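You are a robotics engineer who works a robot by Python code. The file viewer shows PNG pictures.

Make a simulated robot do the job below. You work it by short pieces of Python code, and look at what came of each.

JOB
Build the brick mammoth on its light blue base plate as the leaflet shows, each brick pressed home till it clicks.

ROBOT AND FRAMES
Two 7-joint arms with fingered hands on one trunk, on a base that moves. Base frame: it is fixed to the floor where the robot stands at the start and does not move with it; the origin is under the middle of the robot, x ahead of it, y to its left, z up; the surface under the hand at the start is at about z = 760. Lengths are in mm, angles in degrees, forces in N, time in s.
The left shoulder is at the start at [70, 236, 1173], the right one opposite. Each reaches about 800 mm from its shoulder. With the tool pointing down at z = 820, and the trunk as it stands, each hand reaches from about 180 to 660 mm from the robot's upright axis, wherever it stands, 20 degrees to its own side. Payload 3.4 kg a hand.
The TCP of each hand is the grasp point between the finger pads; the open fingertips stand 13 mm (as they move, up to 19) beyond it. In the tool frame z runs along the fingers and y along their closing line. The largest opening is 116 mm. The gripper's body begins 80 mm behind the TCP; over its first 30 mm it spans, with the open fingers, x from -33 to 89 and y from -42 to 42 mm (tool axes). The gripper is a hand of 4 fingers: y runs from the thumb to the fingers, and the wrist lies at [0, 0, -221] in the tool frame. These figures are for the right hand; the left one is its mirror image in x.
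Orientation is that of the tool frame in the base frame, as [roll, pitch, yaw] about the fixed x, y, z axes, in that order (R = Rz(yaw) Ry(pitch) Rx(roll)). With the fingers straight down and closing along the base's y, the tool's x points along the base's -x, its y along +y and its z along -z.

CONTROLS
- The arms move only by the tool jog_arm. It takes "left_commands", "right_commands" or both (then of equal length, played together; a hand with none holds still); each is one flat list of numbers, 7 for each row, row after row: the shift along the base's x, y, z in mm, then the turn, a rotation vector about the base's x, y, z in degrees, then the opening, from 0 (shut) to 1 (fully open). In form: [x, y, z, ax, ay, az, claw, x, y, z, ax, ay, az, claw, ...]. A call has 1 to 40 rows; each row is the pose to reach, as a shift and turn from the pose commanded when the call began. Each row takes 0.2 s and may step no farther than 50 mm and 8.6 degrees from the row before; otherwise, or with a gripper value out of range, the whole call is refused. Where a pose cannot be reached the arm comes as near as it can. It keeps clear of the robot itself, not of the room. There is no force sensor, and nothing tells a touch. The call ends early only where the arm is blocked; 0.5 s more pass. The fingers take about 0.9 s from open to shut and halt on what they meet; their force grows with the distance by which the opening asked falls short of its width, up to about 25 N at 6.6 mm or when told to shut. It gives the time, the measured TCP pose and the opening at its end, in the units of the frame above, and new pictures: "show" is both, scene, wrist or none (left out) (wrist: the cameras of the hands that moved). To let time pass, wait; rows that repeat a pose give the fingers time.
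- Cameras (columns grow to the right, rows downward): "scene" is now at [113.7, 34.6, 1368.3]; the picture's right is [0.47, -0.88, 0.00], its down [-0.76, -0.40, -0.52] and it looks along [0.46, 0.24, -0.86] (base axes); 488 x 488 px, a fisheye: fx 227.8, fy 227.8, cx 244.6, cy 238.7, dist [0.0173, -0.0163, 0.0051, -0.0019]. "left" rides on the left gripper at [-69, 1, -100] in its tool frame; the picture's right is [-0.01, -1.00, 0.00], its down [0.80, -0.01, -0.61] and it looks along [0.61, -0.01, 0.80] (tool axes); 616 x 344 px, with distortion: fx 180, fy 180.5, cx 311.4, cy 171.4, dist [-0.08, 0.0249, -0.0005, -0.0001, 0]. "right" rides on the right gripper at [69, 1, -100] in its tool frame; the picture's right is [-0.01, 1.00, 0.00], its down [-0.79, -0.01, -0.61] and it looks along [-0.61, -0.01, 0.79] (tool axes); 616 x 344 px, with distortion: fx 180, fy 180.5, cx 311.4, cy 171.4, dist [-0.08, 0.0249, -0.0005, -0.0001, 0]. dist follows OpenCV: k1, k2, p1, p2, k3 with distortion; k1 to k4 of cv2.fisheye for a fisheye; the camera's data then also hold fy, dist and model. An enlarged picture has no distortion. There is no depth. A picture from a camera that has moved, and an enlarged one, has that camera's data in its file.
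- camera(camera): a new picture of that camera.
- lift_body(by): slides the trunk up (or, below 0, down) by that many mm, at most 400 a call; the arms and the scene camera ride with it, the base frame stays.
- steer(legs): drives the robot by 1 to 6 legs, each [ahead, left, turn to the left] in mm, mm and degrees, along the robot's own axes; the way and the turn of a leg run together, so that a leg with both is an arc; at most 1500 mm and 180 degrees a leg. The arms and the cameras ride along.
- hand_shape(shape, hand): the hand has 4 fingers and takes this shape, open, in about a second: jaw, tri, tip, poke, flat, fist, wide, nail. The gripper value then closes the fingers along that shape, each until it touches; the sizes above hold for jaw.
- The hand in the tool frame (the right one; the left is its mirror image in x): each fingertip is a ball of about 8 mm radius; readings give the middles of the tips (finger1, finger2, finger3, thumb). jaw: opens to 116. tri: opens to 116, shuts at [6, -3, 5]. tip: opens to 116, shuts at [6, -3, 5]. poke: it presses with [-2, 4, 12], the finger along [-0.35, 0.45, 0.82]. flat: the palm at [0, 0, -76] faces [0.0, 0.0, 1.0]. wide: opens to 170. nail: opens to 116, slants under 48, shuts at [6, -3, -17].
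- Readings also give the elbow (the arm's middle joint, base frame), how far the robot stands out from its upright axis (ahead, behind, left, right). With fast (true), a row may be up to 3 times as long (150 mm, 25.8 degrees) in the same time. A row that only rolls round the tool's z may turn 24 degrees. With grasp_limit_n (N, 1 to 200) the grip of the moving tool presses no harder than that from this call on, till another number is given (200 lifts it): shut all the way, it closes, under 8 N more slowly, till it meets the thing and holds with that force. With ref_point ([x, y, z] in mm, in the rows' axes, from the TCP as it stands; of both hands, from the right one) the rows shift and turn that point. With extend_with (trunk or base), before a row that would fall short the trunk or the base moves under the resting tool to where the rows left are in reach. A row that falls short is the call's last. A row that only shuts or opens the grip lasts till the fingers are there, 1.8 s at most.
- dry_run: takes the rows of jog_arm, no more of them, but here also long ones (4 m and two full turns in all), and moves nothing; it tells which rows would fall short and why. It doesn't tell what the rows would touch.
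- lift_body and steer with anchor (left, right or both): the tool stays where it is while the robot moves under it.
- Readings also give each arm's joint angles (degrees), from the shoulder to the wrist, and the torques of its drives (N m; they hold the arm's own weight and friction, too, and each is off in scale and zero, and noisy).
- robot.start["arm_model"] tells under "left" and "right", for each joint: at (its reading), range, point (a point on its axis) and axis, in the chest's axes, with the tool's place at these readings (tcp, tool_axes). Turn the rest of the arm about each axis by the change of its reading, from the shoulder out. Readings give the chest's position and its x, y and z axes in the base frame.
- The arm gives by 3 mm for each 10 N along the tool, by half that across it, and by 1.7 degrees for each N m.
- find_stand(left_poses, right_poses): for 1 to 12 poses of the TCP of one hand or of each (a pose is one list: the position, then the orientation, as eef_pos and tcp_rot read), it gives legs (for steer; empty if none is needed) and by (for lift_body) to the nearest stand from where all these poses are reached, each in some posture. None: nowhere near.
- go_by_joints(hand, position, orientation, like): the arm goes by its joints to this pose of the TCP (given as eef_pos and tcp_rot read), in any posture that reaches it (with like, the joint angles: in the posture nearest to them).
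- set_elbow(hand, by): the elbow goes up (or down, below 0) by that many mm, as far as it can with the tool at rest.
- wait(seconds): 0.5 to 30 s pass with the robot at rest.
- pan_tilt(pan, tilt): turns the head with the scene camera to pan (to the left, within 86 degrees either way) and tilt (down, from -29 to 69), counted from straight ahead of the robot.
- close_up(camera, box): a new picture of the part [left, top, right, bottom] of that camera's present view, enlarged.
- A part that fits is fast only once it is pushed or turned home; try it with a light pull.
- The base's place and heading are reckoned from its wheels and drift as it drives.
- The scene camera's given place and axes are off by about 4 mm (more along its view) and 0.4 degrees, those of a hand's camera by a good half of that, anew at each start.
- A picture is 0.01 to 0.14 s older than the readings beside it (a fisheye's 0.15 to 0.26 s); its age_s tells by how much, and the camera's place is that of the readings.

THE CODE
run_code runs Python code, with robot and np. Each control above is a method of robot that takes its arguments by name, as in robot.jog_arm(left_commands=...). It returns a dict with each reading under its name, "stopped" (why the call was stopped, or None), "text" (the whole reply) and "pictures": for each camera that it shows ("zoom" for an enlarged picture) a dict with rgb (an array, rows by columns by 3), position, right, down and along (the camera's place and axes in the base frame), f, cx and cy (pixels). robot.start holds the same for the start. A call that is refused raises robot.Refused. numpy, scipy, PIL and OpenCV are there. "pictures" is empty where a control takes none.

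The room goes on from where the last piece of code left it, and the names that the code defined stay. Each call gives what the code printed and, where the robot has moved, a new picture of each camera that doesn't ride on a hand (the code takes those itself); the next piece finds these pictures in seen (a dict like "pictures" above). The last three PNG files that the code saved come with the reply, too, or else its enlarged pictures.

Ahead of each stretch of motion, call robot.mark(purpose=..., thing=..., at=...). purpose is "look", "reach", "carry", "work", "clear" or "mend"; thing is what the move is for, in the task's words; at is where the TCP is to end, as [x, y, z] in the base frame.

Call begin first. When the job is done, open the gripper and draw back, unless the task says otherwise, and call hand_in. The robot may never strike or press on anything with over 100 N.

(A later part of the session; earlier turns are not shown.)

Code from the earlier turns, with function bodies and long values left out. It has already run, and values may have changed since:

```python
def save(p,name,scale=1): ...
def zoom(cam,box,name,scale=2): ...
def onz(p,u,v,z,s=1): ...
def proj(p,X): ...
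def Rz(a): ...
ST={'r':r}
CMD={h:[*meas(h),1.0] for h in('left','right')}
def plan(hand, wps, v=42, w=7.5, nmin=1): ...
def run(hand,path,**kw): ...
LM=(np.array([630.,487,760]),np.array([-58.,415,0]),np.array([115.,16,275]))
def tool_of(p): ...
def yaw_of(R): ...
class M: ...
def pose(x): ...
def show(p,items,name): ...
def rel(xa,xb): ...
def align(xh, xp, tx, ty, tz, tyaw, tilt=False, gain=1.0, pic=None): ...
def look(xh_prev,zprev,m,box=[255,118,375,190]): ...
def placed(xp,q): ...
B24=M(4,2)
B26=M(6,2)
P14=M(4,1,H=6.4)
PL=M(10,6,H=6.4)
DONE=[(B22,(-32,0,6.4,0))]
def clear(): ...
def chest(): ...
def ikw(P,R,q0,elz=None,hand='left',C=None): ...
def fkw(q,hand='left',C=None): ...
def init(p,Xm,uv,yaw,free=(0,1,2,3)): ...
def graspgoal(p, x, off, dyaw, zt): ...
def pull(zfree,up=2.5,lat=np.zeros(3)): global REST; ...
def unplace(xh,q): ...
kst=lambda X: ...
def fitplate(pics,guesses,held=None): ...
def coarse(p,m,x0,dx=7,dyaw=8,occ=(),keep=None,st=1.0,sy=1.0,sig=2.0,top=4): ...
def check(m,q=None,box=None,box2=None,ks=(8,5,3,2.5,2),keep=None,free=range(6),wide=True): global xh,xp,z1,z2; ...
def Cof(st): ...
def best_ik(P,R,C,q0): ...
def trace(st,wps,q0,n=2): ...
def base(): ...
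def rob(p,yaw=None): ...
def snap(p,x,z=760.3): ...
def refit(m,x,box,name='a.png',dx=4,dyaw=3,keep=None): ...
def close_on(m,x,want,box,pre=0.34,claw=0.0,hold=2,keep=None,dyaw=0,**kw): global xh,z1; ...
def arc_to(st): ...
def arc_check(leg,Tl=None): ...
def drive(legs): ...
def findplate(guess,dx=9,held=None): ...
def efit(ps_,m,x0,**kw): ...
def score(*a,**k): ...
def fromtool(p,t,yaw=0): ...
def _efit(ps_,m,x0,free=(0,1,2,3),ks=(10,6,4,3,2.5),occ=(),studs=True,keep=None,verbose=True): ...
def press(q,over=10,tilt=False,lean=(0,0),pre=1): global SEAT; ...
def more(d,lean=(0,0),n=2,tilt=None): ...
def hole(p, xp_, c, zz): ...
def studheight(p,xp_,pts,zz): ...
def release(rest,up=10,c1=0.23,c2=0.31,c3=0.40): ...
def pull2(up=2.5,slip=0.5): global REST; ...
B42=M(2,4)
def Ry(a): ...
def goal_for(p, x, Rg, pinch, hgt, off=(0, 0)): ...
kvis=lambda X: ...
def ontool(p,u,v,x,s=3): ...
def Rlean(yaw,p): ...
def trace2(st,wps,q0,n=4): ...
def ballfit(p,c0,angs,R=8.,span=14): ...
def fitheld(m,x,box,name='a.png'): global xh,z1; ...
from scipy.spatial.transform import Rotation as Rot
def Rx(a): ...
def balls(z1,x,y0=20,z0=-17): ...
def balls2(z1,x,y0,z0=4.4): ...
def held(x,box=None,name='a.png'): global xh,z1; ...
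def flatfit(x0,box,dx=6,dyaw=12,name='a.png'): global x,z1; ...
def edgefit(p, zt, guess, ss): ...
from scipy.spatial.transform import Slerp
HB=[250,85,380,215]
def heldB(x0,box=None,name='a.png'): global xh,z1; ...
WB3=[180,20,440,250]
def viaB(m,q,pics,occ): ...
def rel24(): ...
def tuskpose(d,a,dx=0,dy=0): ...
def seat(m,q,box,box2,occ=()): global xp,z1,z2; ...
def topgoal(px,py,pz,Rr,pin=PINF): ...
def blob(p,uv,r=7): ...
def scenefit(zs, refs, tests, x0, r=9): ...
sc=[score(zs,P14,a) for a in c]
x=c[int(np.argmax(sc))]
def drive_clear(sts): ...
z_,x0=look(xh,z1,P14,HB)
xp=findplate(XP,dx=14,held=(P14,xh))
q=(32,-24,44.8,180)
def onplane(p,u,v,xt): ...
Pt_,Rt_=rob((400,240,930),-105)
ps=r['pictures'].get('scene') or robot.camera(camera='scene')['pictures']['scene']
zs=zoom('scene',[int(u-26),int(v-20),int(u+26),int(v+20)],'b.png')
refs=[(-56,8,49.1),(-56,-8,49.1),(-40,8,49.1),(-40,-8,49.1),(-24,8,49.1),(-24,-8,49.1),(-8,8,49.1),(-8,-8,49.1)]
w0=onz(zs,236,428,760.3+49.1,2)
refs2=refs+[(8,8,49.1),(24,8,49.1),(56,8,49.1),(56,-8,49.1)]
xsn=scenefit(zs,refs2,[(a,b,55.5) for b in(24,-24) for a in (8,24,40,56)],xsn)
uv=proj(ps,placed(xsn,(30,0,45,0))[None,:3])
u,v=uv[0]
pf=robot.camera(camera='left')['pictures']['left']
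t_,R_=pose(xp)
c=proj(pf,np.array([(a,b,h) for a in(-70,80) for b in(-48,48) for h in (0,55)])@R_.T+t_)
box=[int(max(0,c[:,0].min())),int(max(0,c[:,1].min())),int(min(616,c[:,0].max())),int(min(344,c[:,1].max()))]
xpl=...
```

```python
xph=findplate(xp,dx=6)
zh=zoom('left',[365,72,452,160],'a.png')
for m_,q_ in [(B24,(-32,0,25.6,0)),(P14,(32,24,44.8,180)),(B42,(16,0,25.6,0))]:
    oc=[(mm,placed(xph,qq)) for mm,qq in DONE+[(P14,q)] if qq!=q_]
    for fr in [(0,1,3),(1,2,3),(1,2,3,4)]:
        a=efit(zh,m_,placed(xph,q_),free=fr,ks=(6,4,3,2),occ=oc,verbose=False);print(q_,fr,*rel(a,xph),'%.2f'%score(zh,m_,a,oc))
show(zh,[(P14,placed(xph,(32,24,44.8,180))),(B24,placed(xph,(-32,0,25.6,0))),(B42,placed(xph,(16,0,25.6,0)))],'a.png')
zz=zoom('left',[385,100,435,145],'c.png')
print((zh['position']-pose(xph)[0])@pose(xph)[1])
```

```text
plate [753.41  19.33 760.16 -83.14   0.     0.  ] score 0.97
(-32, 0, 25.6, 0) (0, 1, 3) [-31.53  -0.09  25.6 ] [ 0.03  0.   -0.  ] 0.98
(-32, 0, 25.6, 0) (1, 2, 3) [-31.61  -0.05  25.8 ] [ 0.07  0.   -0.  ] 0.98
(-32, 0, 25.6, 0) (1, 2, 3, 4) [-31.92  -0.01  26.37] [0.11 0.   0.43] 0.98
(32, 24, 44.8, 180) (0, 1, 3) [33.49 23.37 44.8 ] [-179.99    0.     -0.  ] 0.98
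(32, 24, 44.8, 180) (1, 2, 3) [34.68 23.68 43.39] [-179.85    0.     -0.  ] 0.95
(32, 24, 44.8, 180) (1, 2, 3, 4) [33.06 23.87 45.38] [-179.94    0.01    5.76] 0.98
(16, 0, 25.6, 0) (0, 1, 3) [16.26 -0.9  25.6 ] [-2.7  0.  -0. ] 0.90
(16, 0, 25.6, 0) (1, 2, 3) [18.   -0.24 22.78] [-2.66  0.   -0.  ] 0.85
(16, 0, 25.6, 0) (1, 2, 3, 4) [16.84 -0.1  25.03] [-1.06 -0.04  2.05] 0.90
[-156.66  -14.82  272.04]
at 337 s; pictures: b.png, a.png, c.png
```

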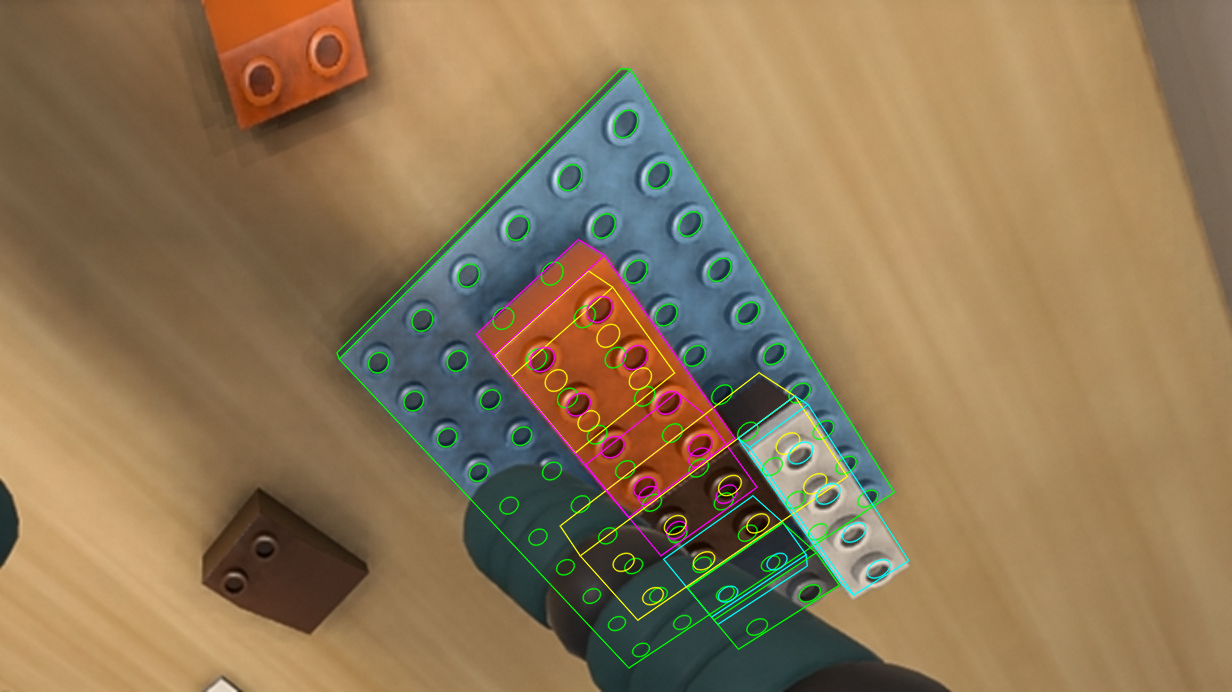

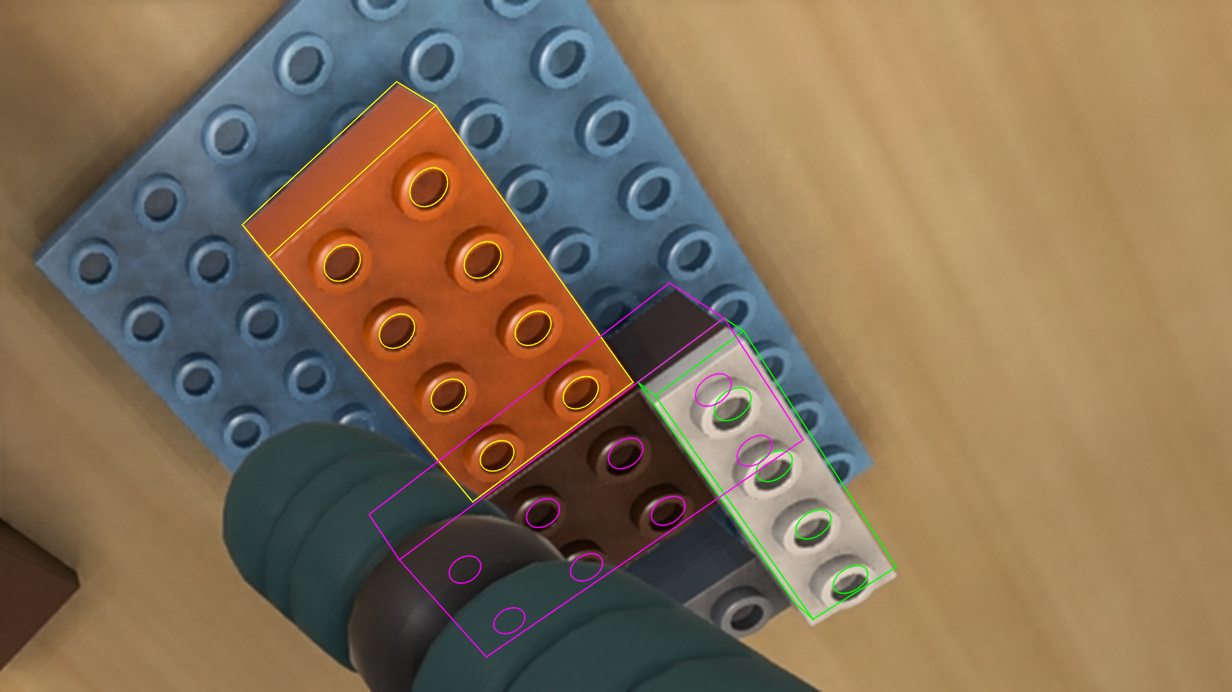

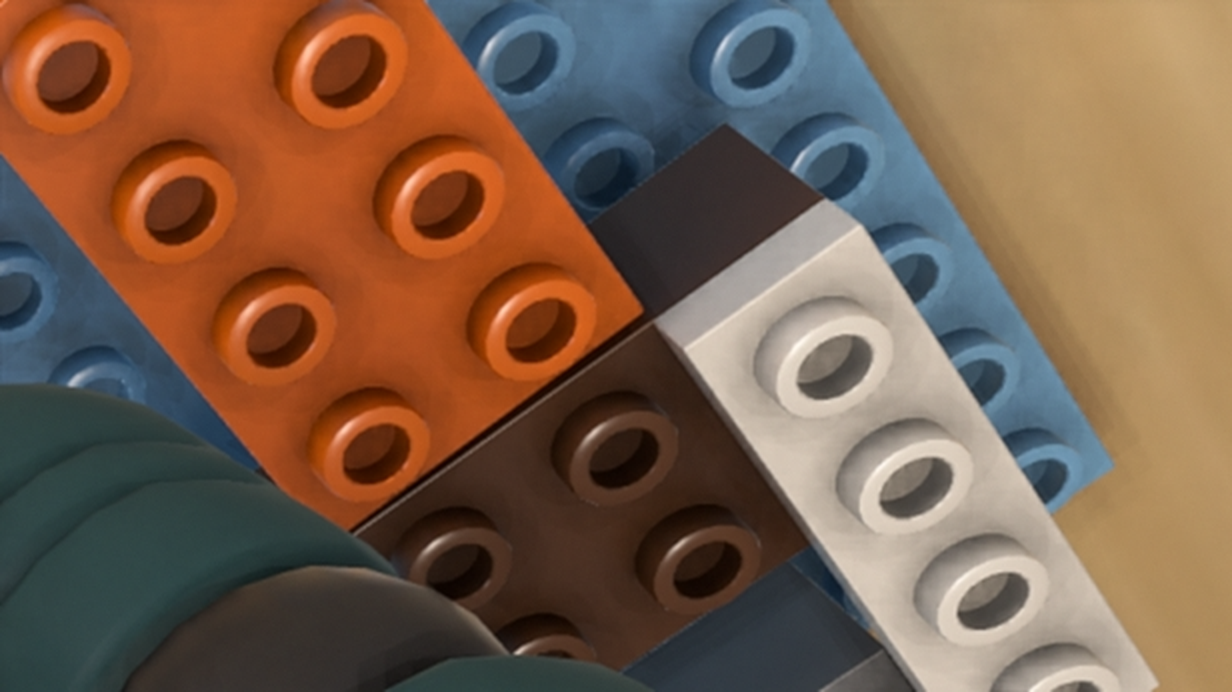

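```python
DONE.append((P14,q));xp=xph.copy();XP=xp.copy();z1=zh
Rr=Rlean(yaw_of(CMD['left'][1])+((xp[3]-yaw_of(tool_of(z1)[1])+180)%360-180),-7)
gh=topgoal(16,.8,68,Rr);print(gh)
robot.mark(purpose='mend',thing='crosswise brown 2x4 brick',at=list(gh))
Rm=Slerp([0,1],Rot.from_matrix([CMD['left'][1],Rr]))([.85]).as_matrix()[0]
r=run('left',plan('left',[(gh+[-8,14,34],Rm,0.),(gh,Rr,0.)],v=34,w=7.5))
z1=zoom('left',HB,'a.png');z2=zoom('left',WB3,'b.png')
xp=findplate(xp,dx=4)
Pt,Rt=tool_of(z1);t_,R_=pose(xp);tips=np.array(ST['r']['left_fingertips']);print(((Pt+tips@Rt.T)-t_)@R_)
```

```text
[752.4   24.04 833.72]
t 339.5 stopped None pos [752.8, 24.1, 834.4] rot [179.8, 7.0, -83.3] w 0.3
 q [77.2, 34.9, -92.9, 82.4, -100.3, 85.3, 80.7] elbow [645.5, 276.4, 1122.3] chest [213.4, 70.8, 1174.9] base [210.9, 71.9, -25.1]
 tq [12.22, -0.61, 4.74, 0.89, -0.02, 0.14, 0.0] tips [[-18.8, 7.2, 5.2], [18.6, 5.8, 4.9], [19.0, -7.4, 3.8], [-17.9, -5.8, 4.6]]
plate [752.87  19.07 760.4  -83.21   0.     0.  ] score 0.88
[[-23.2   -6.23  69.9 ]
 [ 13.96  -4.95  65.62]
 [ 14.53   8.26  66.64]
 [-22.2    6.77  70.36]]
at 340 s; pictures: scene, a.png, b.png
```

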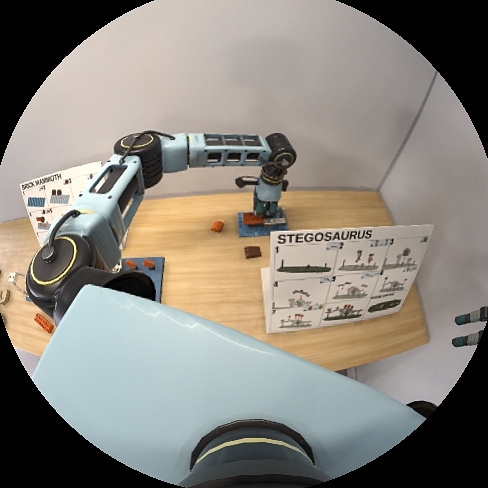

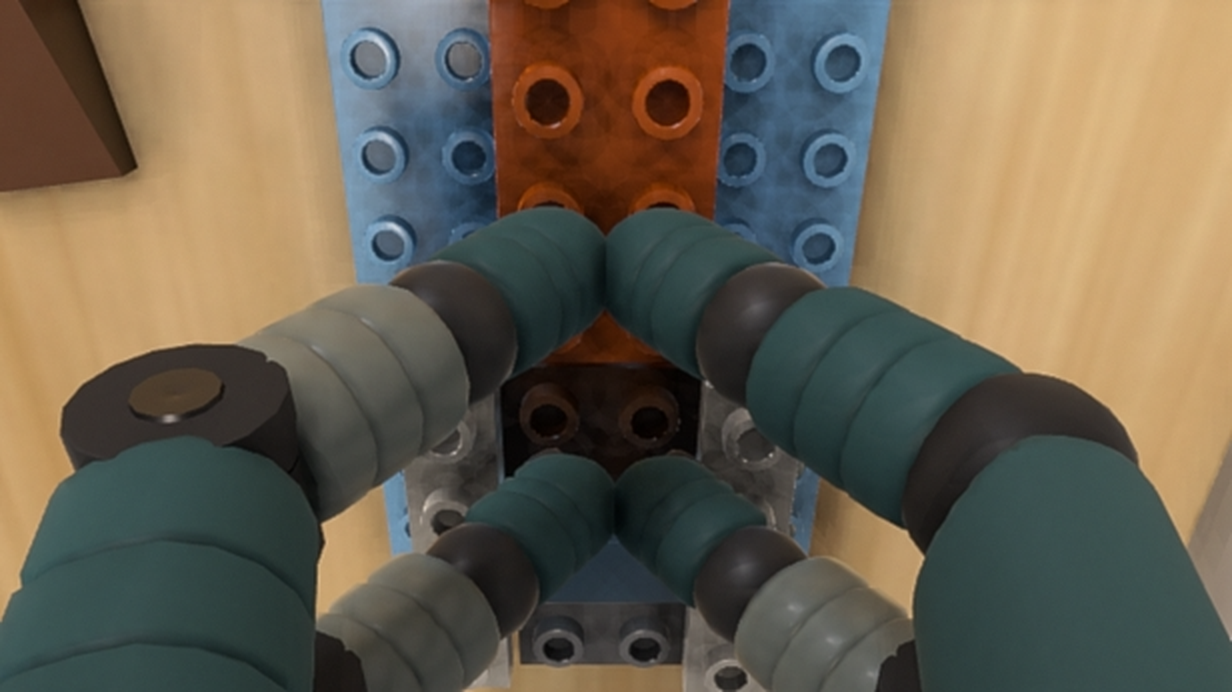

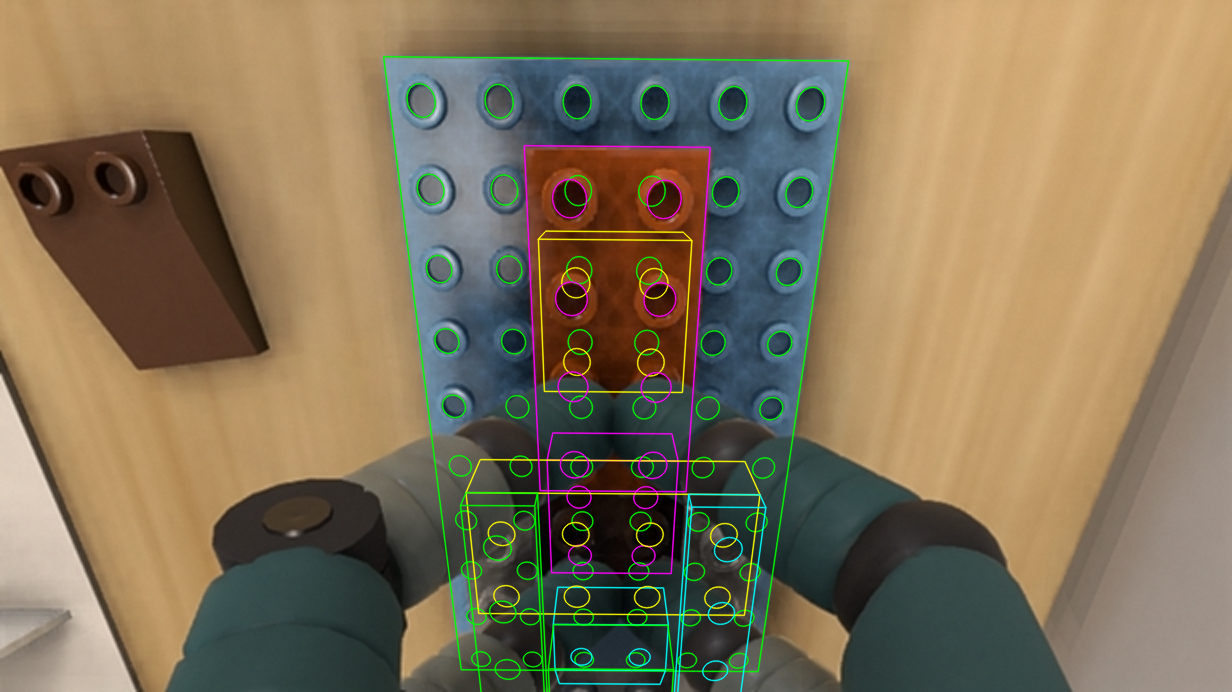

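```python
gs=topgoal(16.2,.3,55.0,Rr)
robot.mark(purpose='work',thing='crosswise brown 2x4 brick',at=list(gs))
r=run('left',[(gs+[0,0,d],Rr,0.) for d in (5,0,-4,-8,-11.5,-14)])
z1=zoom('left',HB,'a.png');zz=zoom('left',[280,140,345,215],'c.png')
xp=findplate(xp,dx=4)
Pt,Rt=tool_of(z1);t_,R_=pose(xp);tips=np.array(ST['r']['left_fingertips']);print(((Pt+tips@Rt.T)-t_)@R_)
```

```text
t 341.1 stopped None pos [755.3, 22.0, 821.5] rot [-179.5, 6.4, -83.1] w 0.3
 q [76.3, 33.6, -94.4, 79.7, -100.9, 82.4, 80.2] elbow [640.6, 269.0, 1115.0] chest [209.8, 70.6, 1177.1] base [211.0, 72.0, -25.1]
 tq [0.35, -2.82, -2.06, 2.16, 1.16, -1.21, -0.1] tips [[-19.4, 6.2, 4.9], [19.4, 3.6, 4.4], [18.7, -3.0, 1.9], [-18.2, -3.2, 4.0]]
plate [753.23  18.5  761.26 -83.19   0.     0.  ] score 0.89
[[-21.15  -2.69  57.2 ]
 [ 17.47  -0.01  53.5 ]
 [ 17.04   6.56  56.12]
 [-19.87   6.7   58.05]]
at 341 s; pictures: scene, a.png, c.png, b.png
```

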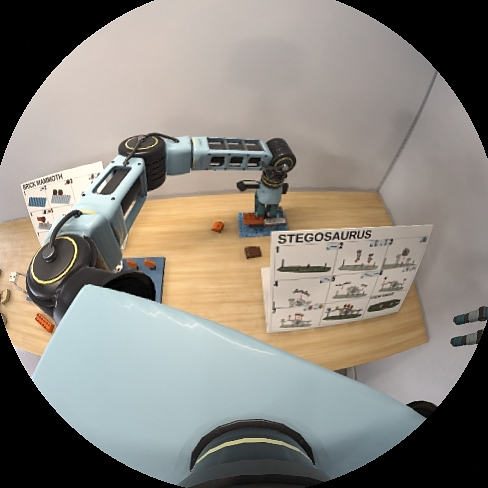

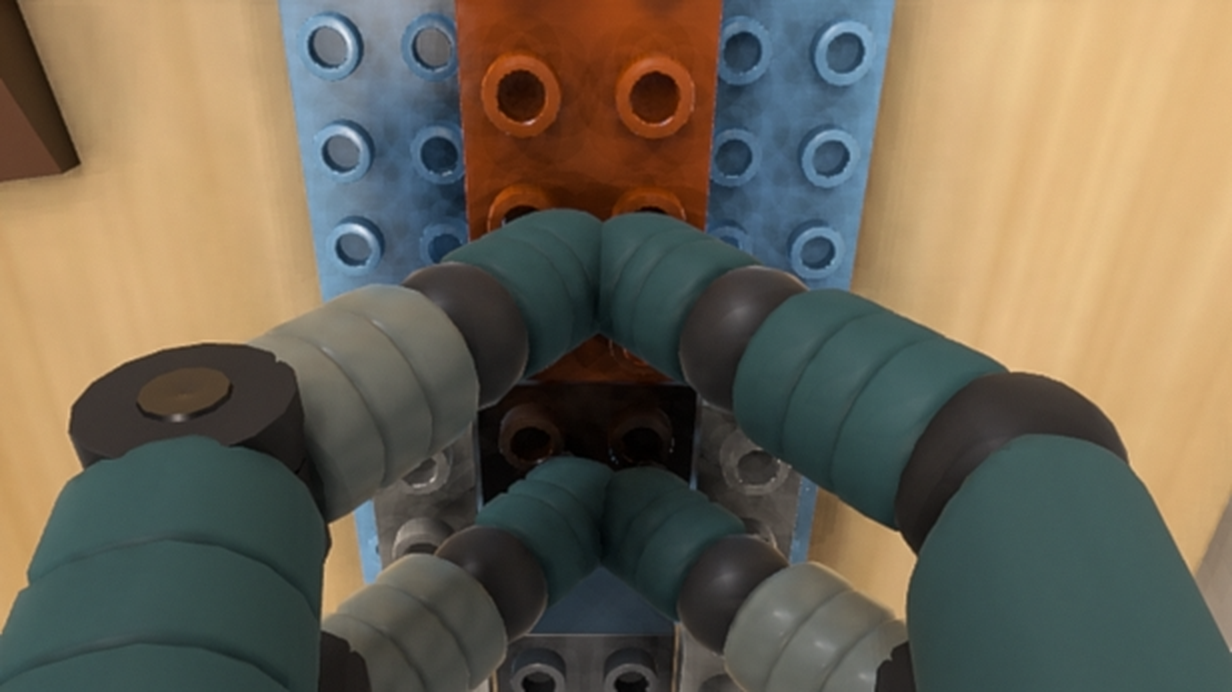

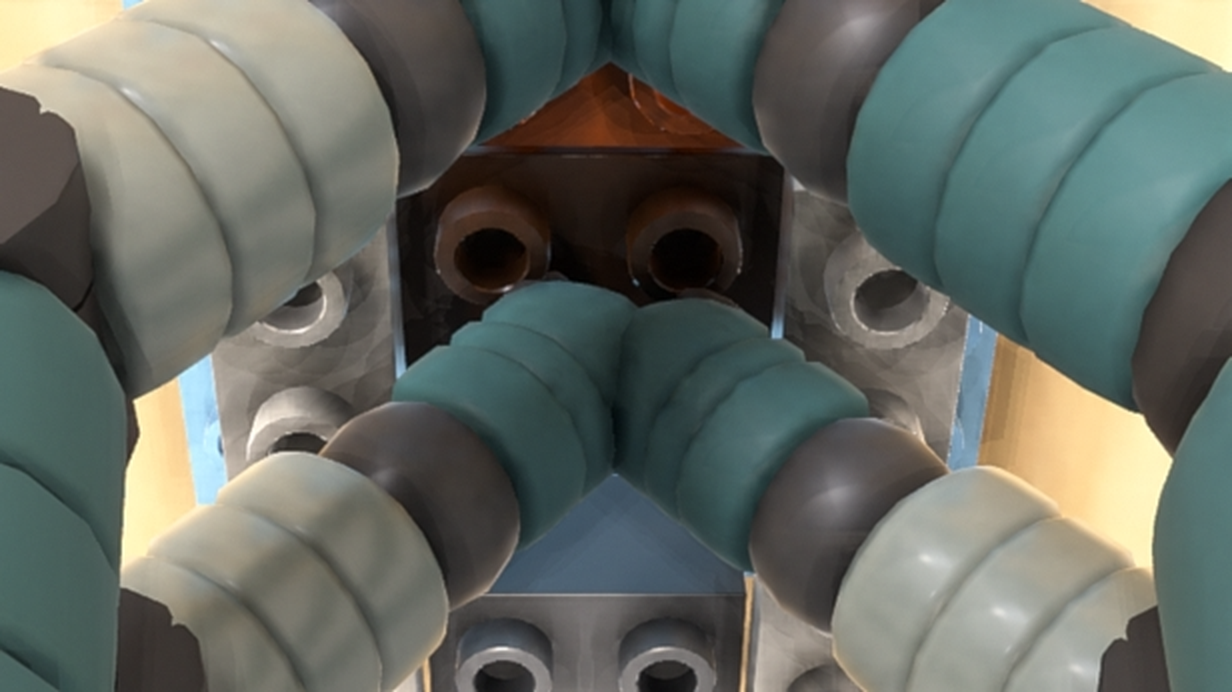

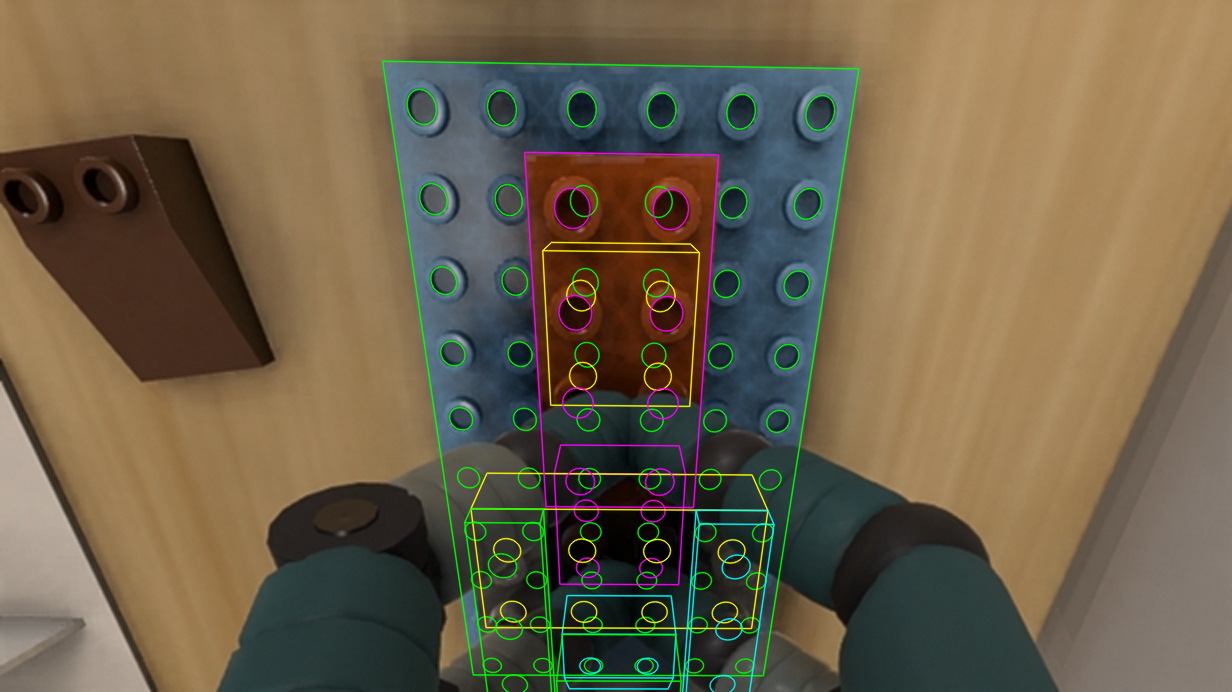

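```python
robot.mark(purpose='clear',thing='crosswise brown 2x4 brick',at=list(Pt_))
p1=[(gs+[0,0,d],Rr,0.) for d in (-8,2,18)]
CM=list(CMD['left']);CMD['left']=list(p1[-1])
p2=plan('left',[(gs+[-10,18,58],Rlean(-94,-5),.25),(Pt_,Rt_,.5)],v=36,w=7.5)
CMD['left']=CM
r=run('left',p1+p2);clear()
ps=robot.camera(camera='scene')['pictures']['scene']
uv=proj(ps,placed(xp,(0,0,30,0))[None,:3]);u,v=uv[0]
zs=zoom('scene',[int(u-26),int(v-20),int(u+26),int(v+20)],'b.png')
def sceneplate(zs,x0):
    g=x0.copy();g[4:]=0;oc=[(mm,placed(g,qq)) for mm,qq in DONE];kp=lambda X:(X[:,0]<10)
    best=None
    for a in coarse(zs,PL,g,dx=7,dyaw=2,occ=oc,keep=kp,top=3,sig=1.5):
        oc=[(mm,placed(a,qq)) for mm,qq in DONE]
        a=efit(zs,PL,a,free=(0,1,2,3),ks=(5,3,2,1.5),occ=oc,keep=kp,verbose=False);s=score(zs,PL,a,oc,kp)
        if best is None or s>best[0]: best=(s,a)
    print('plate',best[1],'%.2f'%best[0]);return best[1]
xpl=sceneplate(zs,xpl)
for m_,q_ in [(B24,(-32,0,25.6,0)),(P14,(32,24,44.8,180)),(P14,q)]:
    for fr in [(0,1,3),(0,1,3,4)]:
        a=efit(zs,m_,placed(xpl,q_),free=fr,ks=(4,3,2,1.5),verbose=False);print(q_,fr,*rel(a,xpl),'%.2f'%score(zs,m_,a))
show(zs,[(PL,xpl),(P14,placed(xpl,q)),(P14,placed(xpl,(32,24,44.8,180))),(B24,placed(xpl,(-32,0,25.6,0)))],'a.png')
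zz=zoom('left',[385,100,435,145],'c.png')
```

```text
t 343.7 stopped None pos [676.6, 117.5, 931.6] rot [179.9, 0.0, -129.9] w 57.2
 q [84.0, 66.5, -88.1, 122.2, -93.9, 88.3, 41.1] elbow [600.0, 413.2, 1163.6] chest [213.9, 70.4, 1176.9] base [210.9, 71.9, -25.1]
 tq [8.19, 0.04, 4.62, 1.08, -0.1, 0.03, -0.01] tips [[-19.4, 36.8, 4.9], [19.0, 37.6, 4.8], [19.0, -37.2, 4.3], [-18.0, -35.8, 4.3]]
 clearance (axis) steg fore 198 upper 325 hand 155 | mam fore 214 upper 214 hand 379
plate [756.76  13.28 757.89 -83.22   0.     0.  ] 0.99
(-32, 0, 25.6, 0) (0, 1, 3) [-32.14  -0.39  25.6 ] [ 0.14  0.   -0.  ] 0.96
(-32, 0, 25.6, 0) (0, 1, 3, 4) [-32.14   0.03  25.6 ] [0.18 0.   1.34] 0.98
(32, 24, 44.8, 180) (0, 1, 3) [31.6  23.94 44.8 ] [-179.97    0.     -0.  ] 0.95
(32, 24, 44.8, 180) (0, 1, 3, 4) [31.62 24.1  44.8 ] [-179.95    0.      1.25] 0.94
(32, -24, 44.8, 180) (0, 1, 3) [ 31.53 -24.11  44.8 ] [179.97   0.    -0.  ] 0.88
(32, -24, 44.8, 180) (0, 1, 3, 4) [ 31.53 -23.93  44.8 ] [-179.97    0.      1.81] 0.90
at 344 s; pictures: scene, b.png, a.png, c.png
```

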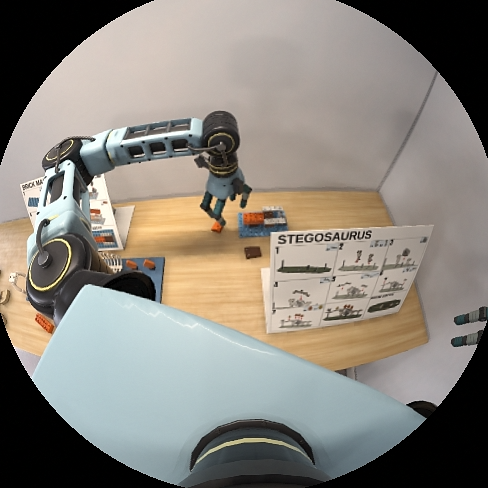

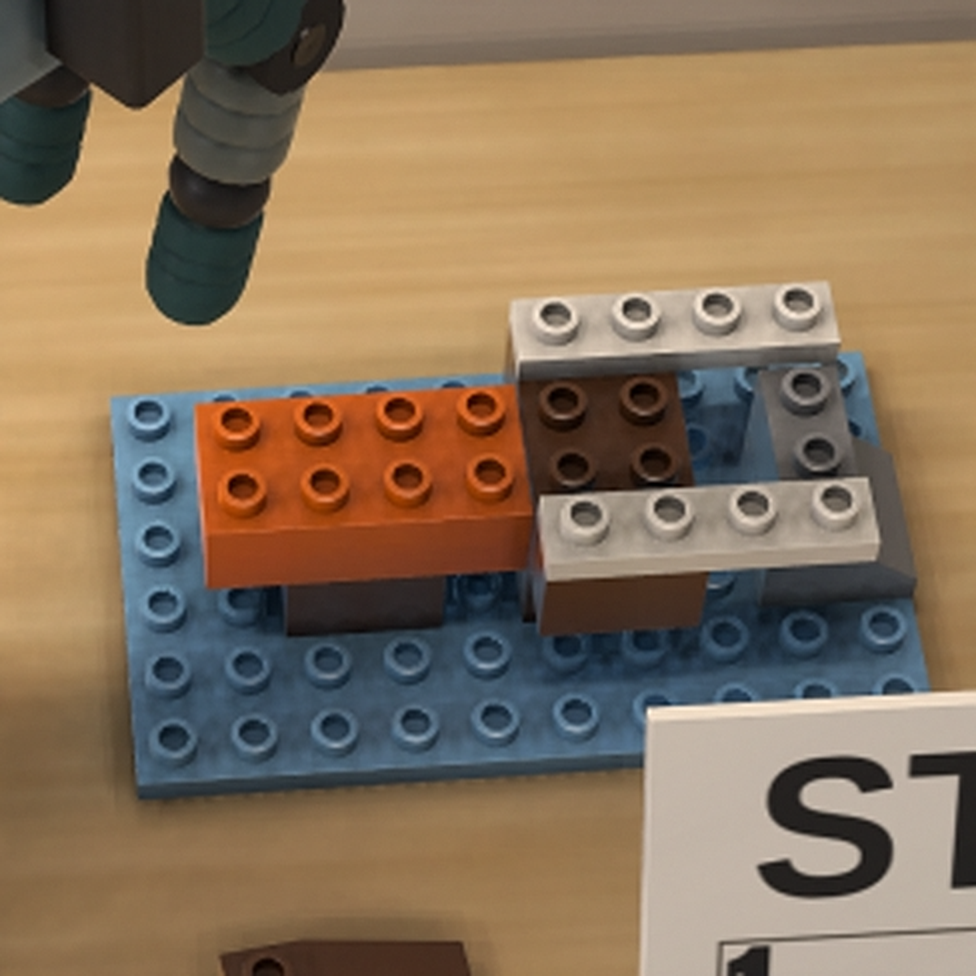

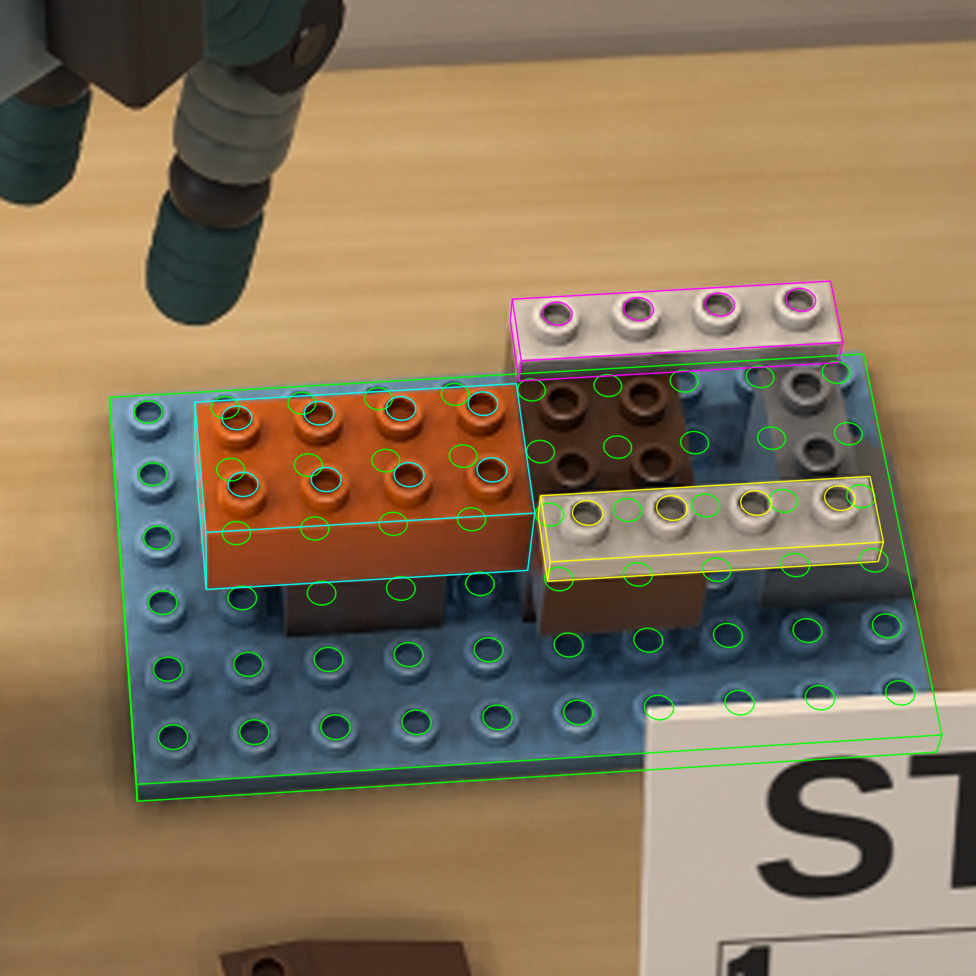

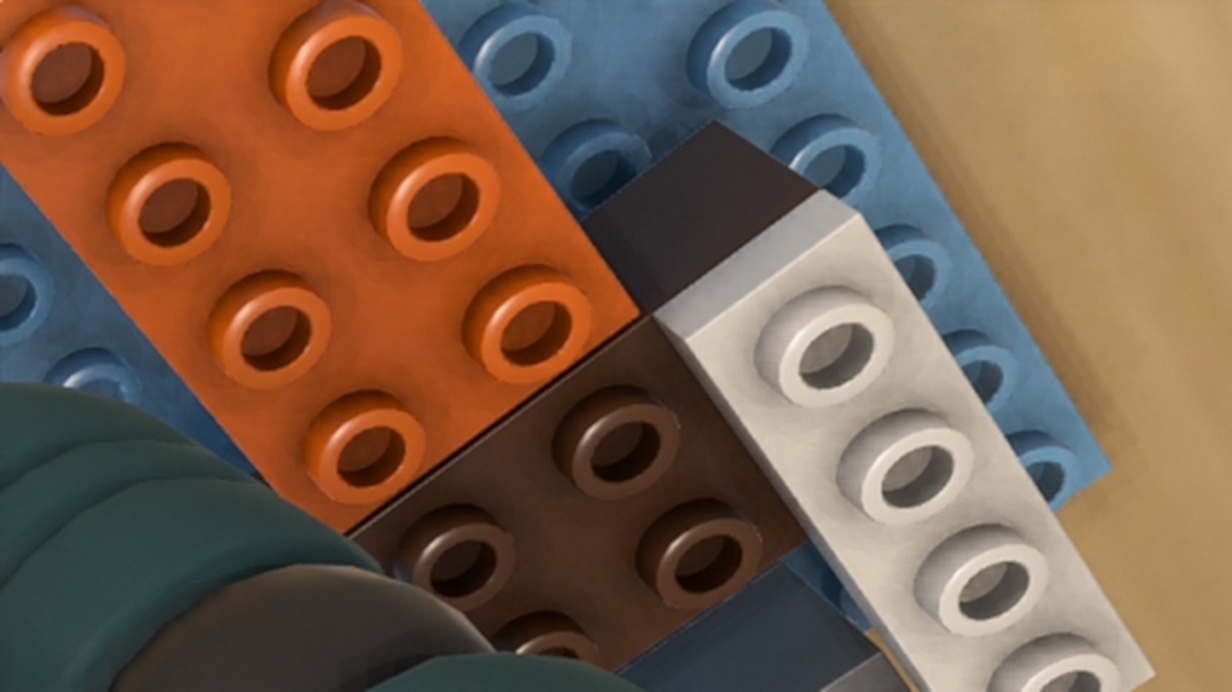

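```python
XSC=xpl.copy()
leg=arc_to((112,270,40));print(leg);arc_check(leg)
qn=ST['r']['left_joint angles']
for st in [(112,270,40),(112,250,35)]:
    Pw=np.array([st[0],st[1],0])+Rz(st[2])@np.array([400,240,930.])
    trace2(st+(1174,),[(round(Pw[0]),round(Pw[1]),930,-105+st[2],0),(300,760,850,-100,0),(302,765,780,-102.6,0)],qn)
print(LM)
```

```text
[np.float64(-76.42436473352592), np.float64(220.94563847178026), np.float64(65.1)]
min: column, hand-mam, cam-mam, hand-steg, cam-steg, right-steg, relbow-wall [ 47. 126. 109. 155. 234.  78. 195.]
(112, 270, 40, 1174) S [  16.22  491.58 1174.  ]
   (264, 711, 930, -65, 0) err 0.0 [ 92.  67. -96. 122. -92.  86.  40.] el [ -36.  762. 1176.] wr [ 264.  711. 1151.] LS 755 LM 458
   (300, 760, 850, -100, 0) err 0.0 [  84.   58. -101.  103.  -97.   75.   -3.] el [   6.  765. 1153.] wr [ 300.  760. 1071.] LS 779 LM 387
   (302, 765, 780, -102.6, 0) err 0.0 [  77.   53. -104.   95. -100.   66.   -7.] el [  24.  762. 1127.] wr [ 302.  765. 1001.] LS 777 LM 358
(112, 250, 35, 1174) S [  35.99  479.34 1174.  ]
   (302, 676, 930, -70, 0) err 0.0 [ 92.  67. -96. 122. -92.  86.  40.] el [   8.  753. 1176.] wr [ 302.  676. 1151.] LS 709 LM 427
   (300, 760, 850, -100, 0) err 0.0 [  84.   67. -102.  105.  -96.   74.   -6.] el [   7.  752. 1156.] wr [ 300.  760. 1071.] LS 779 LM 387
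   (302, 765, 780, -102.6, 0) err 0.0 [  77.   62. -105.   97. -100.   65.  -10.] el [  28.  751. 1134.] wr [ 302.  765. 1001.] LS 777 LM 358
(array([630., 487., 760.]), array([-58., 415.,   0.]), array([115.,  16., 275.]))
at 344 s; pictures: none, as the robot has not moved
```

```python
robot.mark(purpose='reach',thing='orange 2x6 brick',at=[264,711,930])
r=drive([leg]);clear()
pf=robot.camera(camera='left')['pictures']['left'];save(pf,'c.png',2)
c=proj(pf,np.array([[302+a,765+b,770] for a in(-60,60) for b in(-75,75)]));box=[int(c[:,0].min()),int(c[:,1].min()),int(c[:,0].max()),int(c[:,1].max())];print(box)
z1=zoom('left',box,'a.png')
x0=np.array([302,765,760.3,-102.6,0,0])
cs=[efit(z1,B26,a,ks=(8,5,3,2),verbose=False) for a in coarse(z1,B26,x0,dx=16,dyaw=8,top=3)]
sc=[score(z1,B26,a) for a in cs];x=cs[int(np.argmax(sc))];print(x,sc);show(z1,[(B26,x)],'a.png')
```

```text
t 347.3 stopped None pos [262.2, 714.5, 930.9] rot [179.8, 0.2, -64.4] w 57.2
 q [84.0, 66.4, -88.1, 122.2, -93.9, 88.4, 41.1] elbow [-39.2, 767.2, 1164.7] chest [115.2, 272.2, 1178.0] base [114.0, 269.3, 40.2]
 tq [8.36, 0.31, 4.64, 0.41, -0.08, -0.09, -0.04] tips [[-19.4, 36.8, 4.9], [19.0, 37.6, 4.8], [19.0, -37.2, 4.3], [-18.0, -35.8, 4.3]]
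 clearance (axis) steg fore 758 upper 724 hand 734 | mam fore 458 upper 722 hand 373
[291, -23, 431, 139]
Traceback (most recent call last):
  File "code229", line 5, in <module>
    z1=zoom('left',box,'a.png')
  File "code2", line 3, in zoom
    r=robot.close_up(camera=cam,box=list(box))
Refused: -23 is not a number from 0 to 344
at 347 s; pictures: scene, c.png
```

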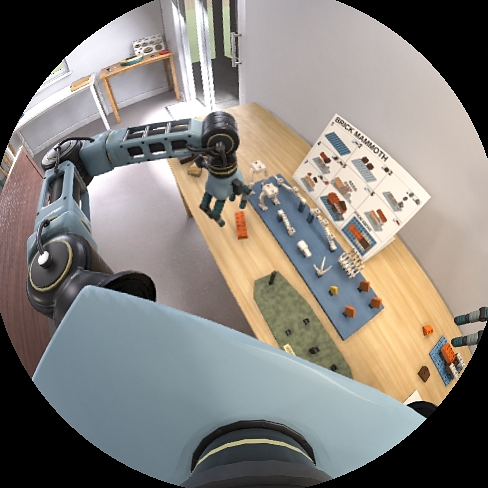

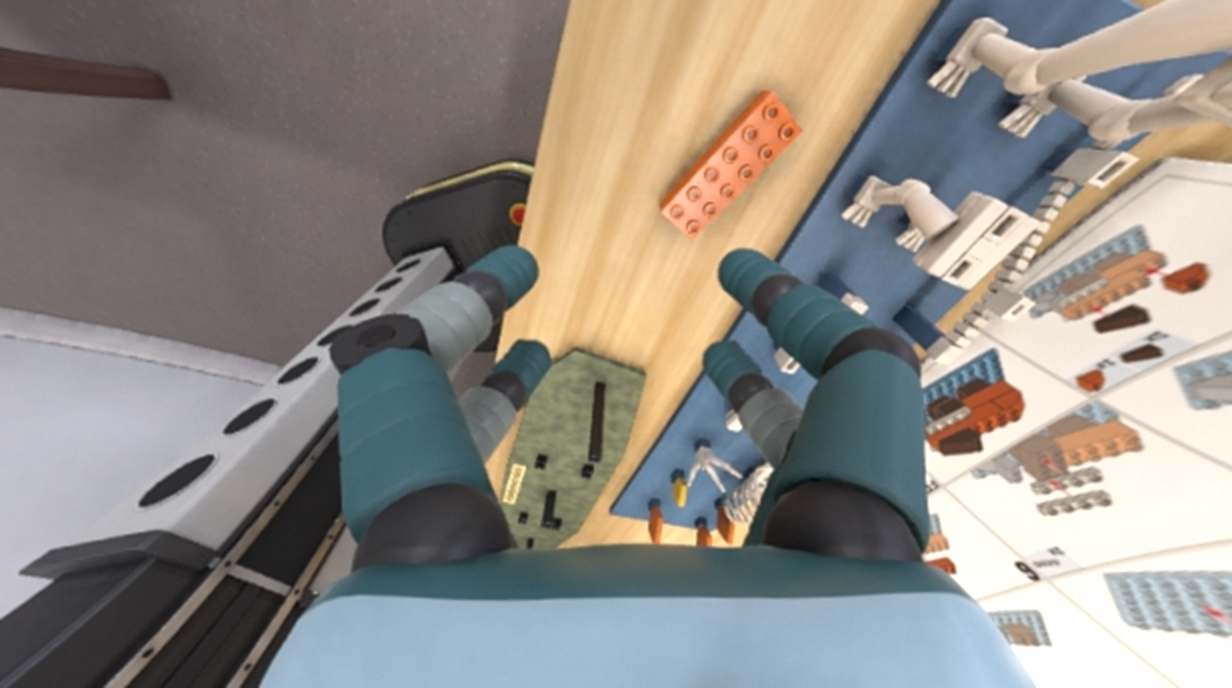

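```python
z1=zoom('left',[315,35,420,128],'a.png')
w=onz(pf,731,163,781,2);print(w)
x0=np.array([w[0],w[1],760.3,-102.6,0,0])
cs=[efit(z1,B26,a,ks=(8,5,3,2),verbose=False) for a in coarse(z1,B26,x0,dx=7,dyaw=6,top=3)]
sc=[score(z1,B26,a) for a in cs];x=cs[int(np.argmax(sc))];print(x,sc);show(z1,[(B26,x)],'a.png')
zl=zoom('scene',[325,165,405,245],'b.png')
zl=zoom('scene',[320,190,390,260],'c.png')
```

```text
[313.97 765.28 781.  ]
[ 317.12  759.25  758.96 -104.45    0.      0.  ] [np.float64(0.9129863561341264), np.float64(0.9129936509493867), np.float64(0.9129881797691585)]
at 347 s; pictures: a.png, b.png, c.png
```

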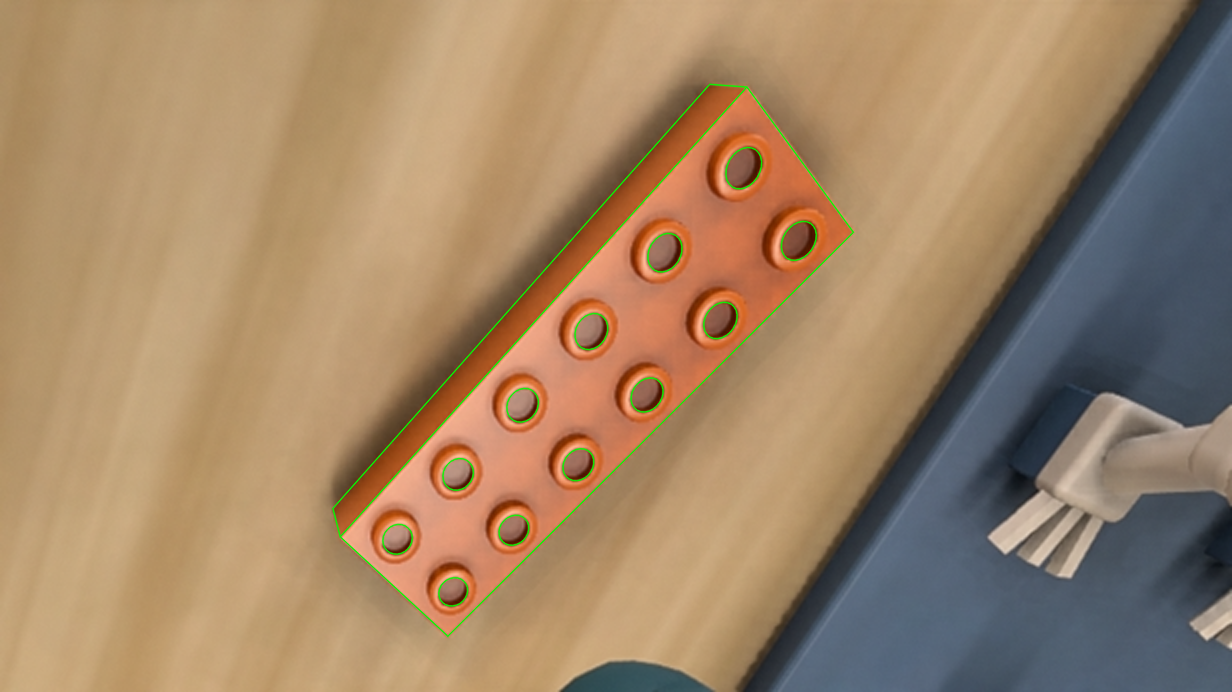

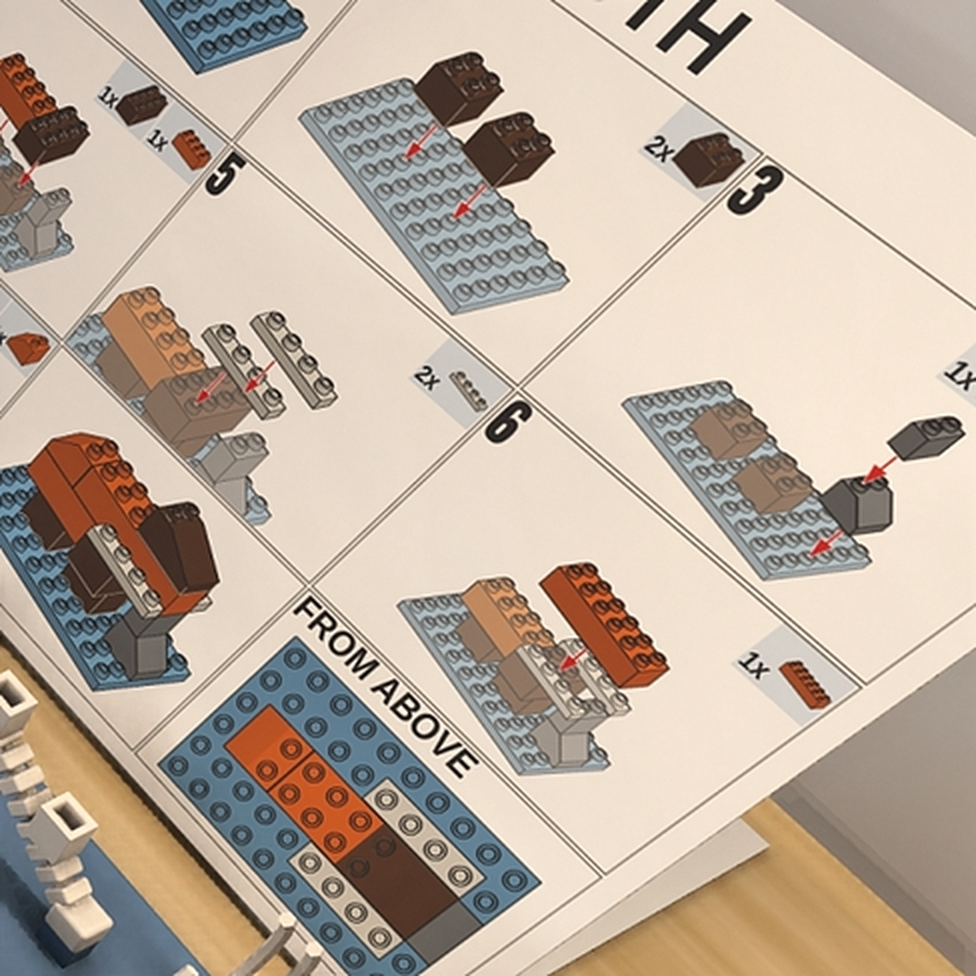

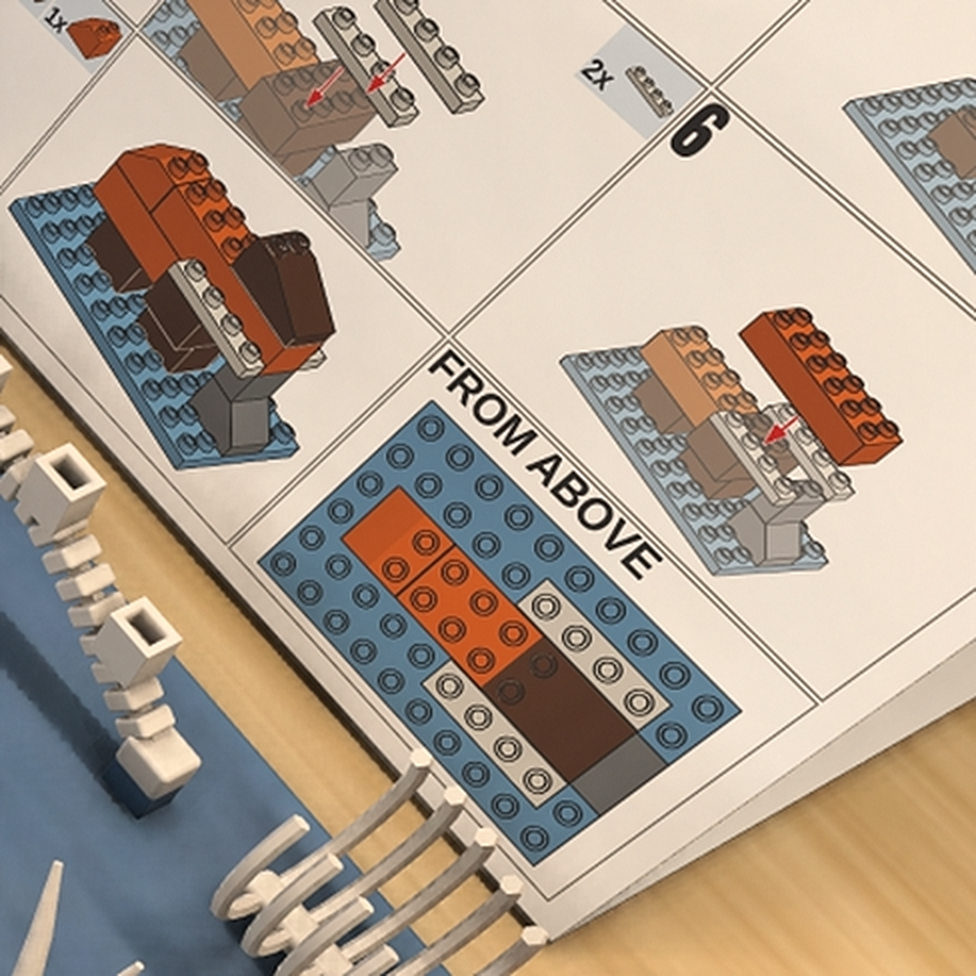

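```python
for u,v,zz_ in [(790,235,765),(858,210,780),(935,220,850),(935,220,820)]:
    w=onz(pf,u,v,zz_,2);print((np.array(w)-x[:3])@Rz(x[3]))
g,Rg=graspgoal(z1,x,(-3,0),0,19.0+1.0);print(g,yaw_of(Rg))
robot.mark(purpose='reach',thing='orange 2x6 brick',at=list(g))
Rm=Slerp([0,1],Rot.from_matrix([CMD['left'][1],Rg]))([.95]).as_matrix()[0]
path=plan('left',[(g+[-5,-4,55],Rm,.46),(g+[0,0,3],Rg,.46)],v=34,w=7.5)
r=run('left',path,grasp_limit_n=200)
z1,x=refit(B26,x,[245,70,380,220])
```

```text
[-2.99 74.46  6.04]
[-45.78  86.53  21.04]
[-56.74  74.1   91.04]
[-67.06 100.65  61.04]
[314.68 763.62 780.62] -104.33622942673806
t 349.9 stopped None pos [315.6, 763.0, 781.7] rot [180.0, 0.2, -104.2] w 53.8
 q [70.3, 50.9, -95.0, 94.2, -104.8, 71.0, -8.2] elbow [28.5, 763.3, 1108.9] chest [115.5, 272.7, 1175.8] base [114.0, 269.3, 40.2]
 tq [11.26, 0.43, 4.65, 1.74, -0.11, -0.03, 0.01] tips [[-18.6, 35.1, 5.0], [18.5, 35.6, 5.0], [18.8, -34.7, 5.4], [-19.3, -35.1, 4.9]]
part [ 317.01  757.04  760.07 -104.23    0.      0.  ] [0.97 0.97 0.97]
 in tool [ 2.54 -1.08 20.34] rel yaw/tilt [ 0.05 -0.15  0.11]
at 350 s; pictures: scene, a.png
```

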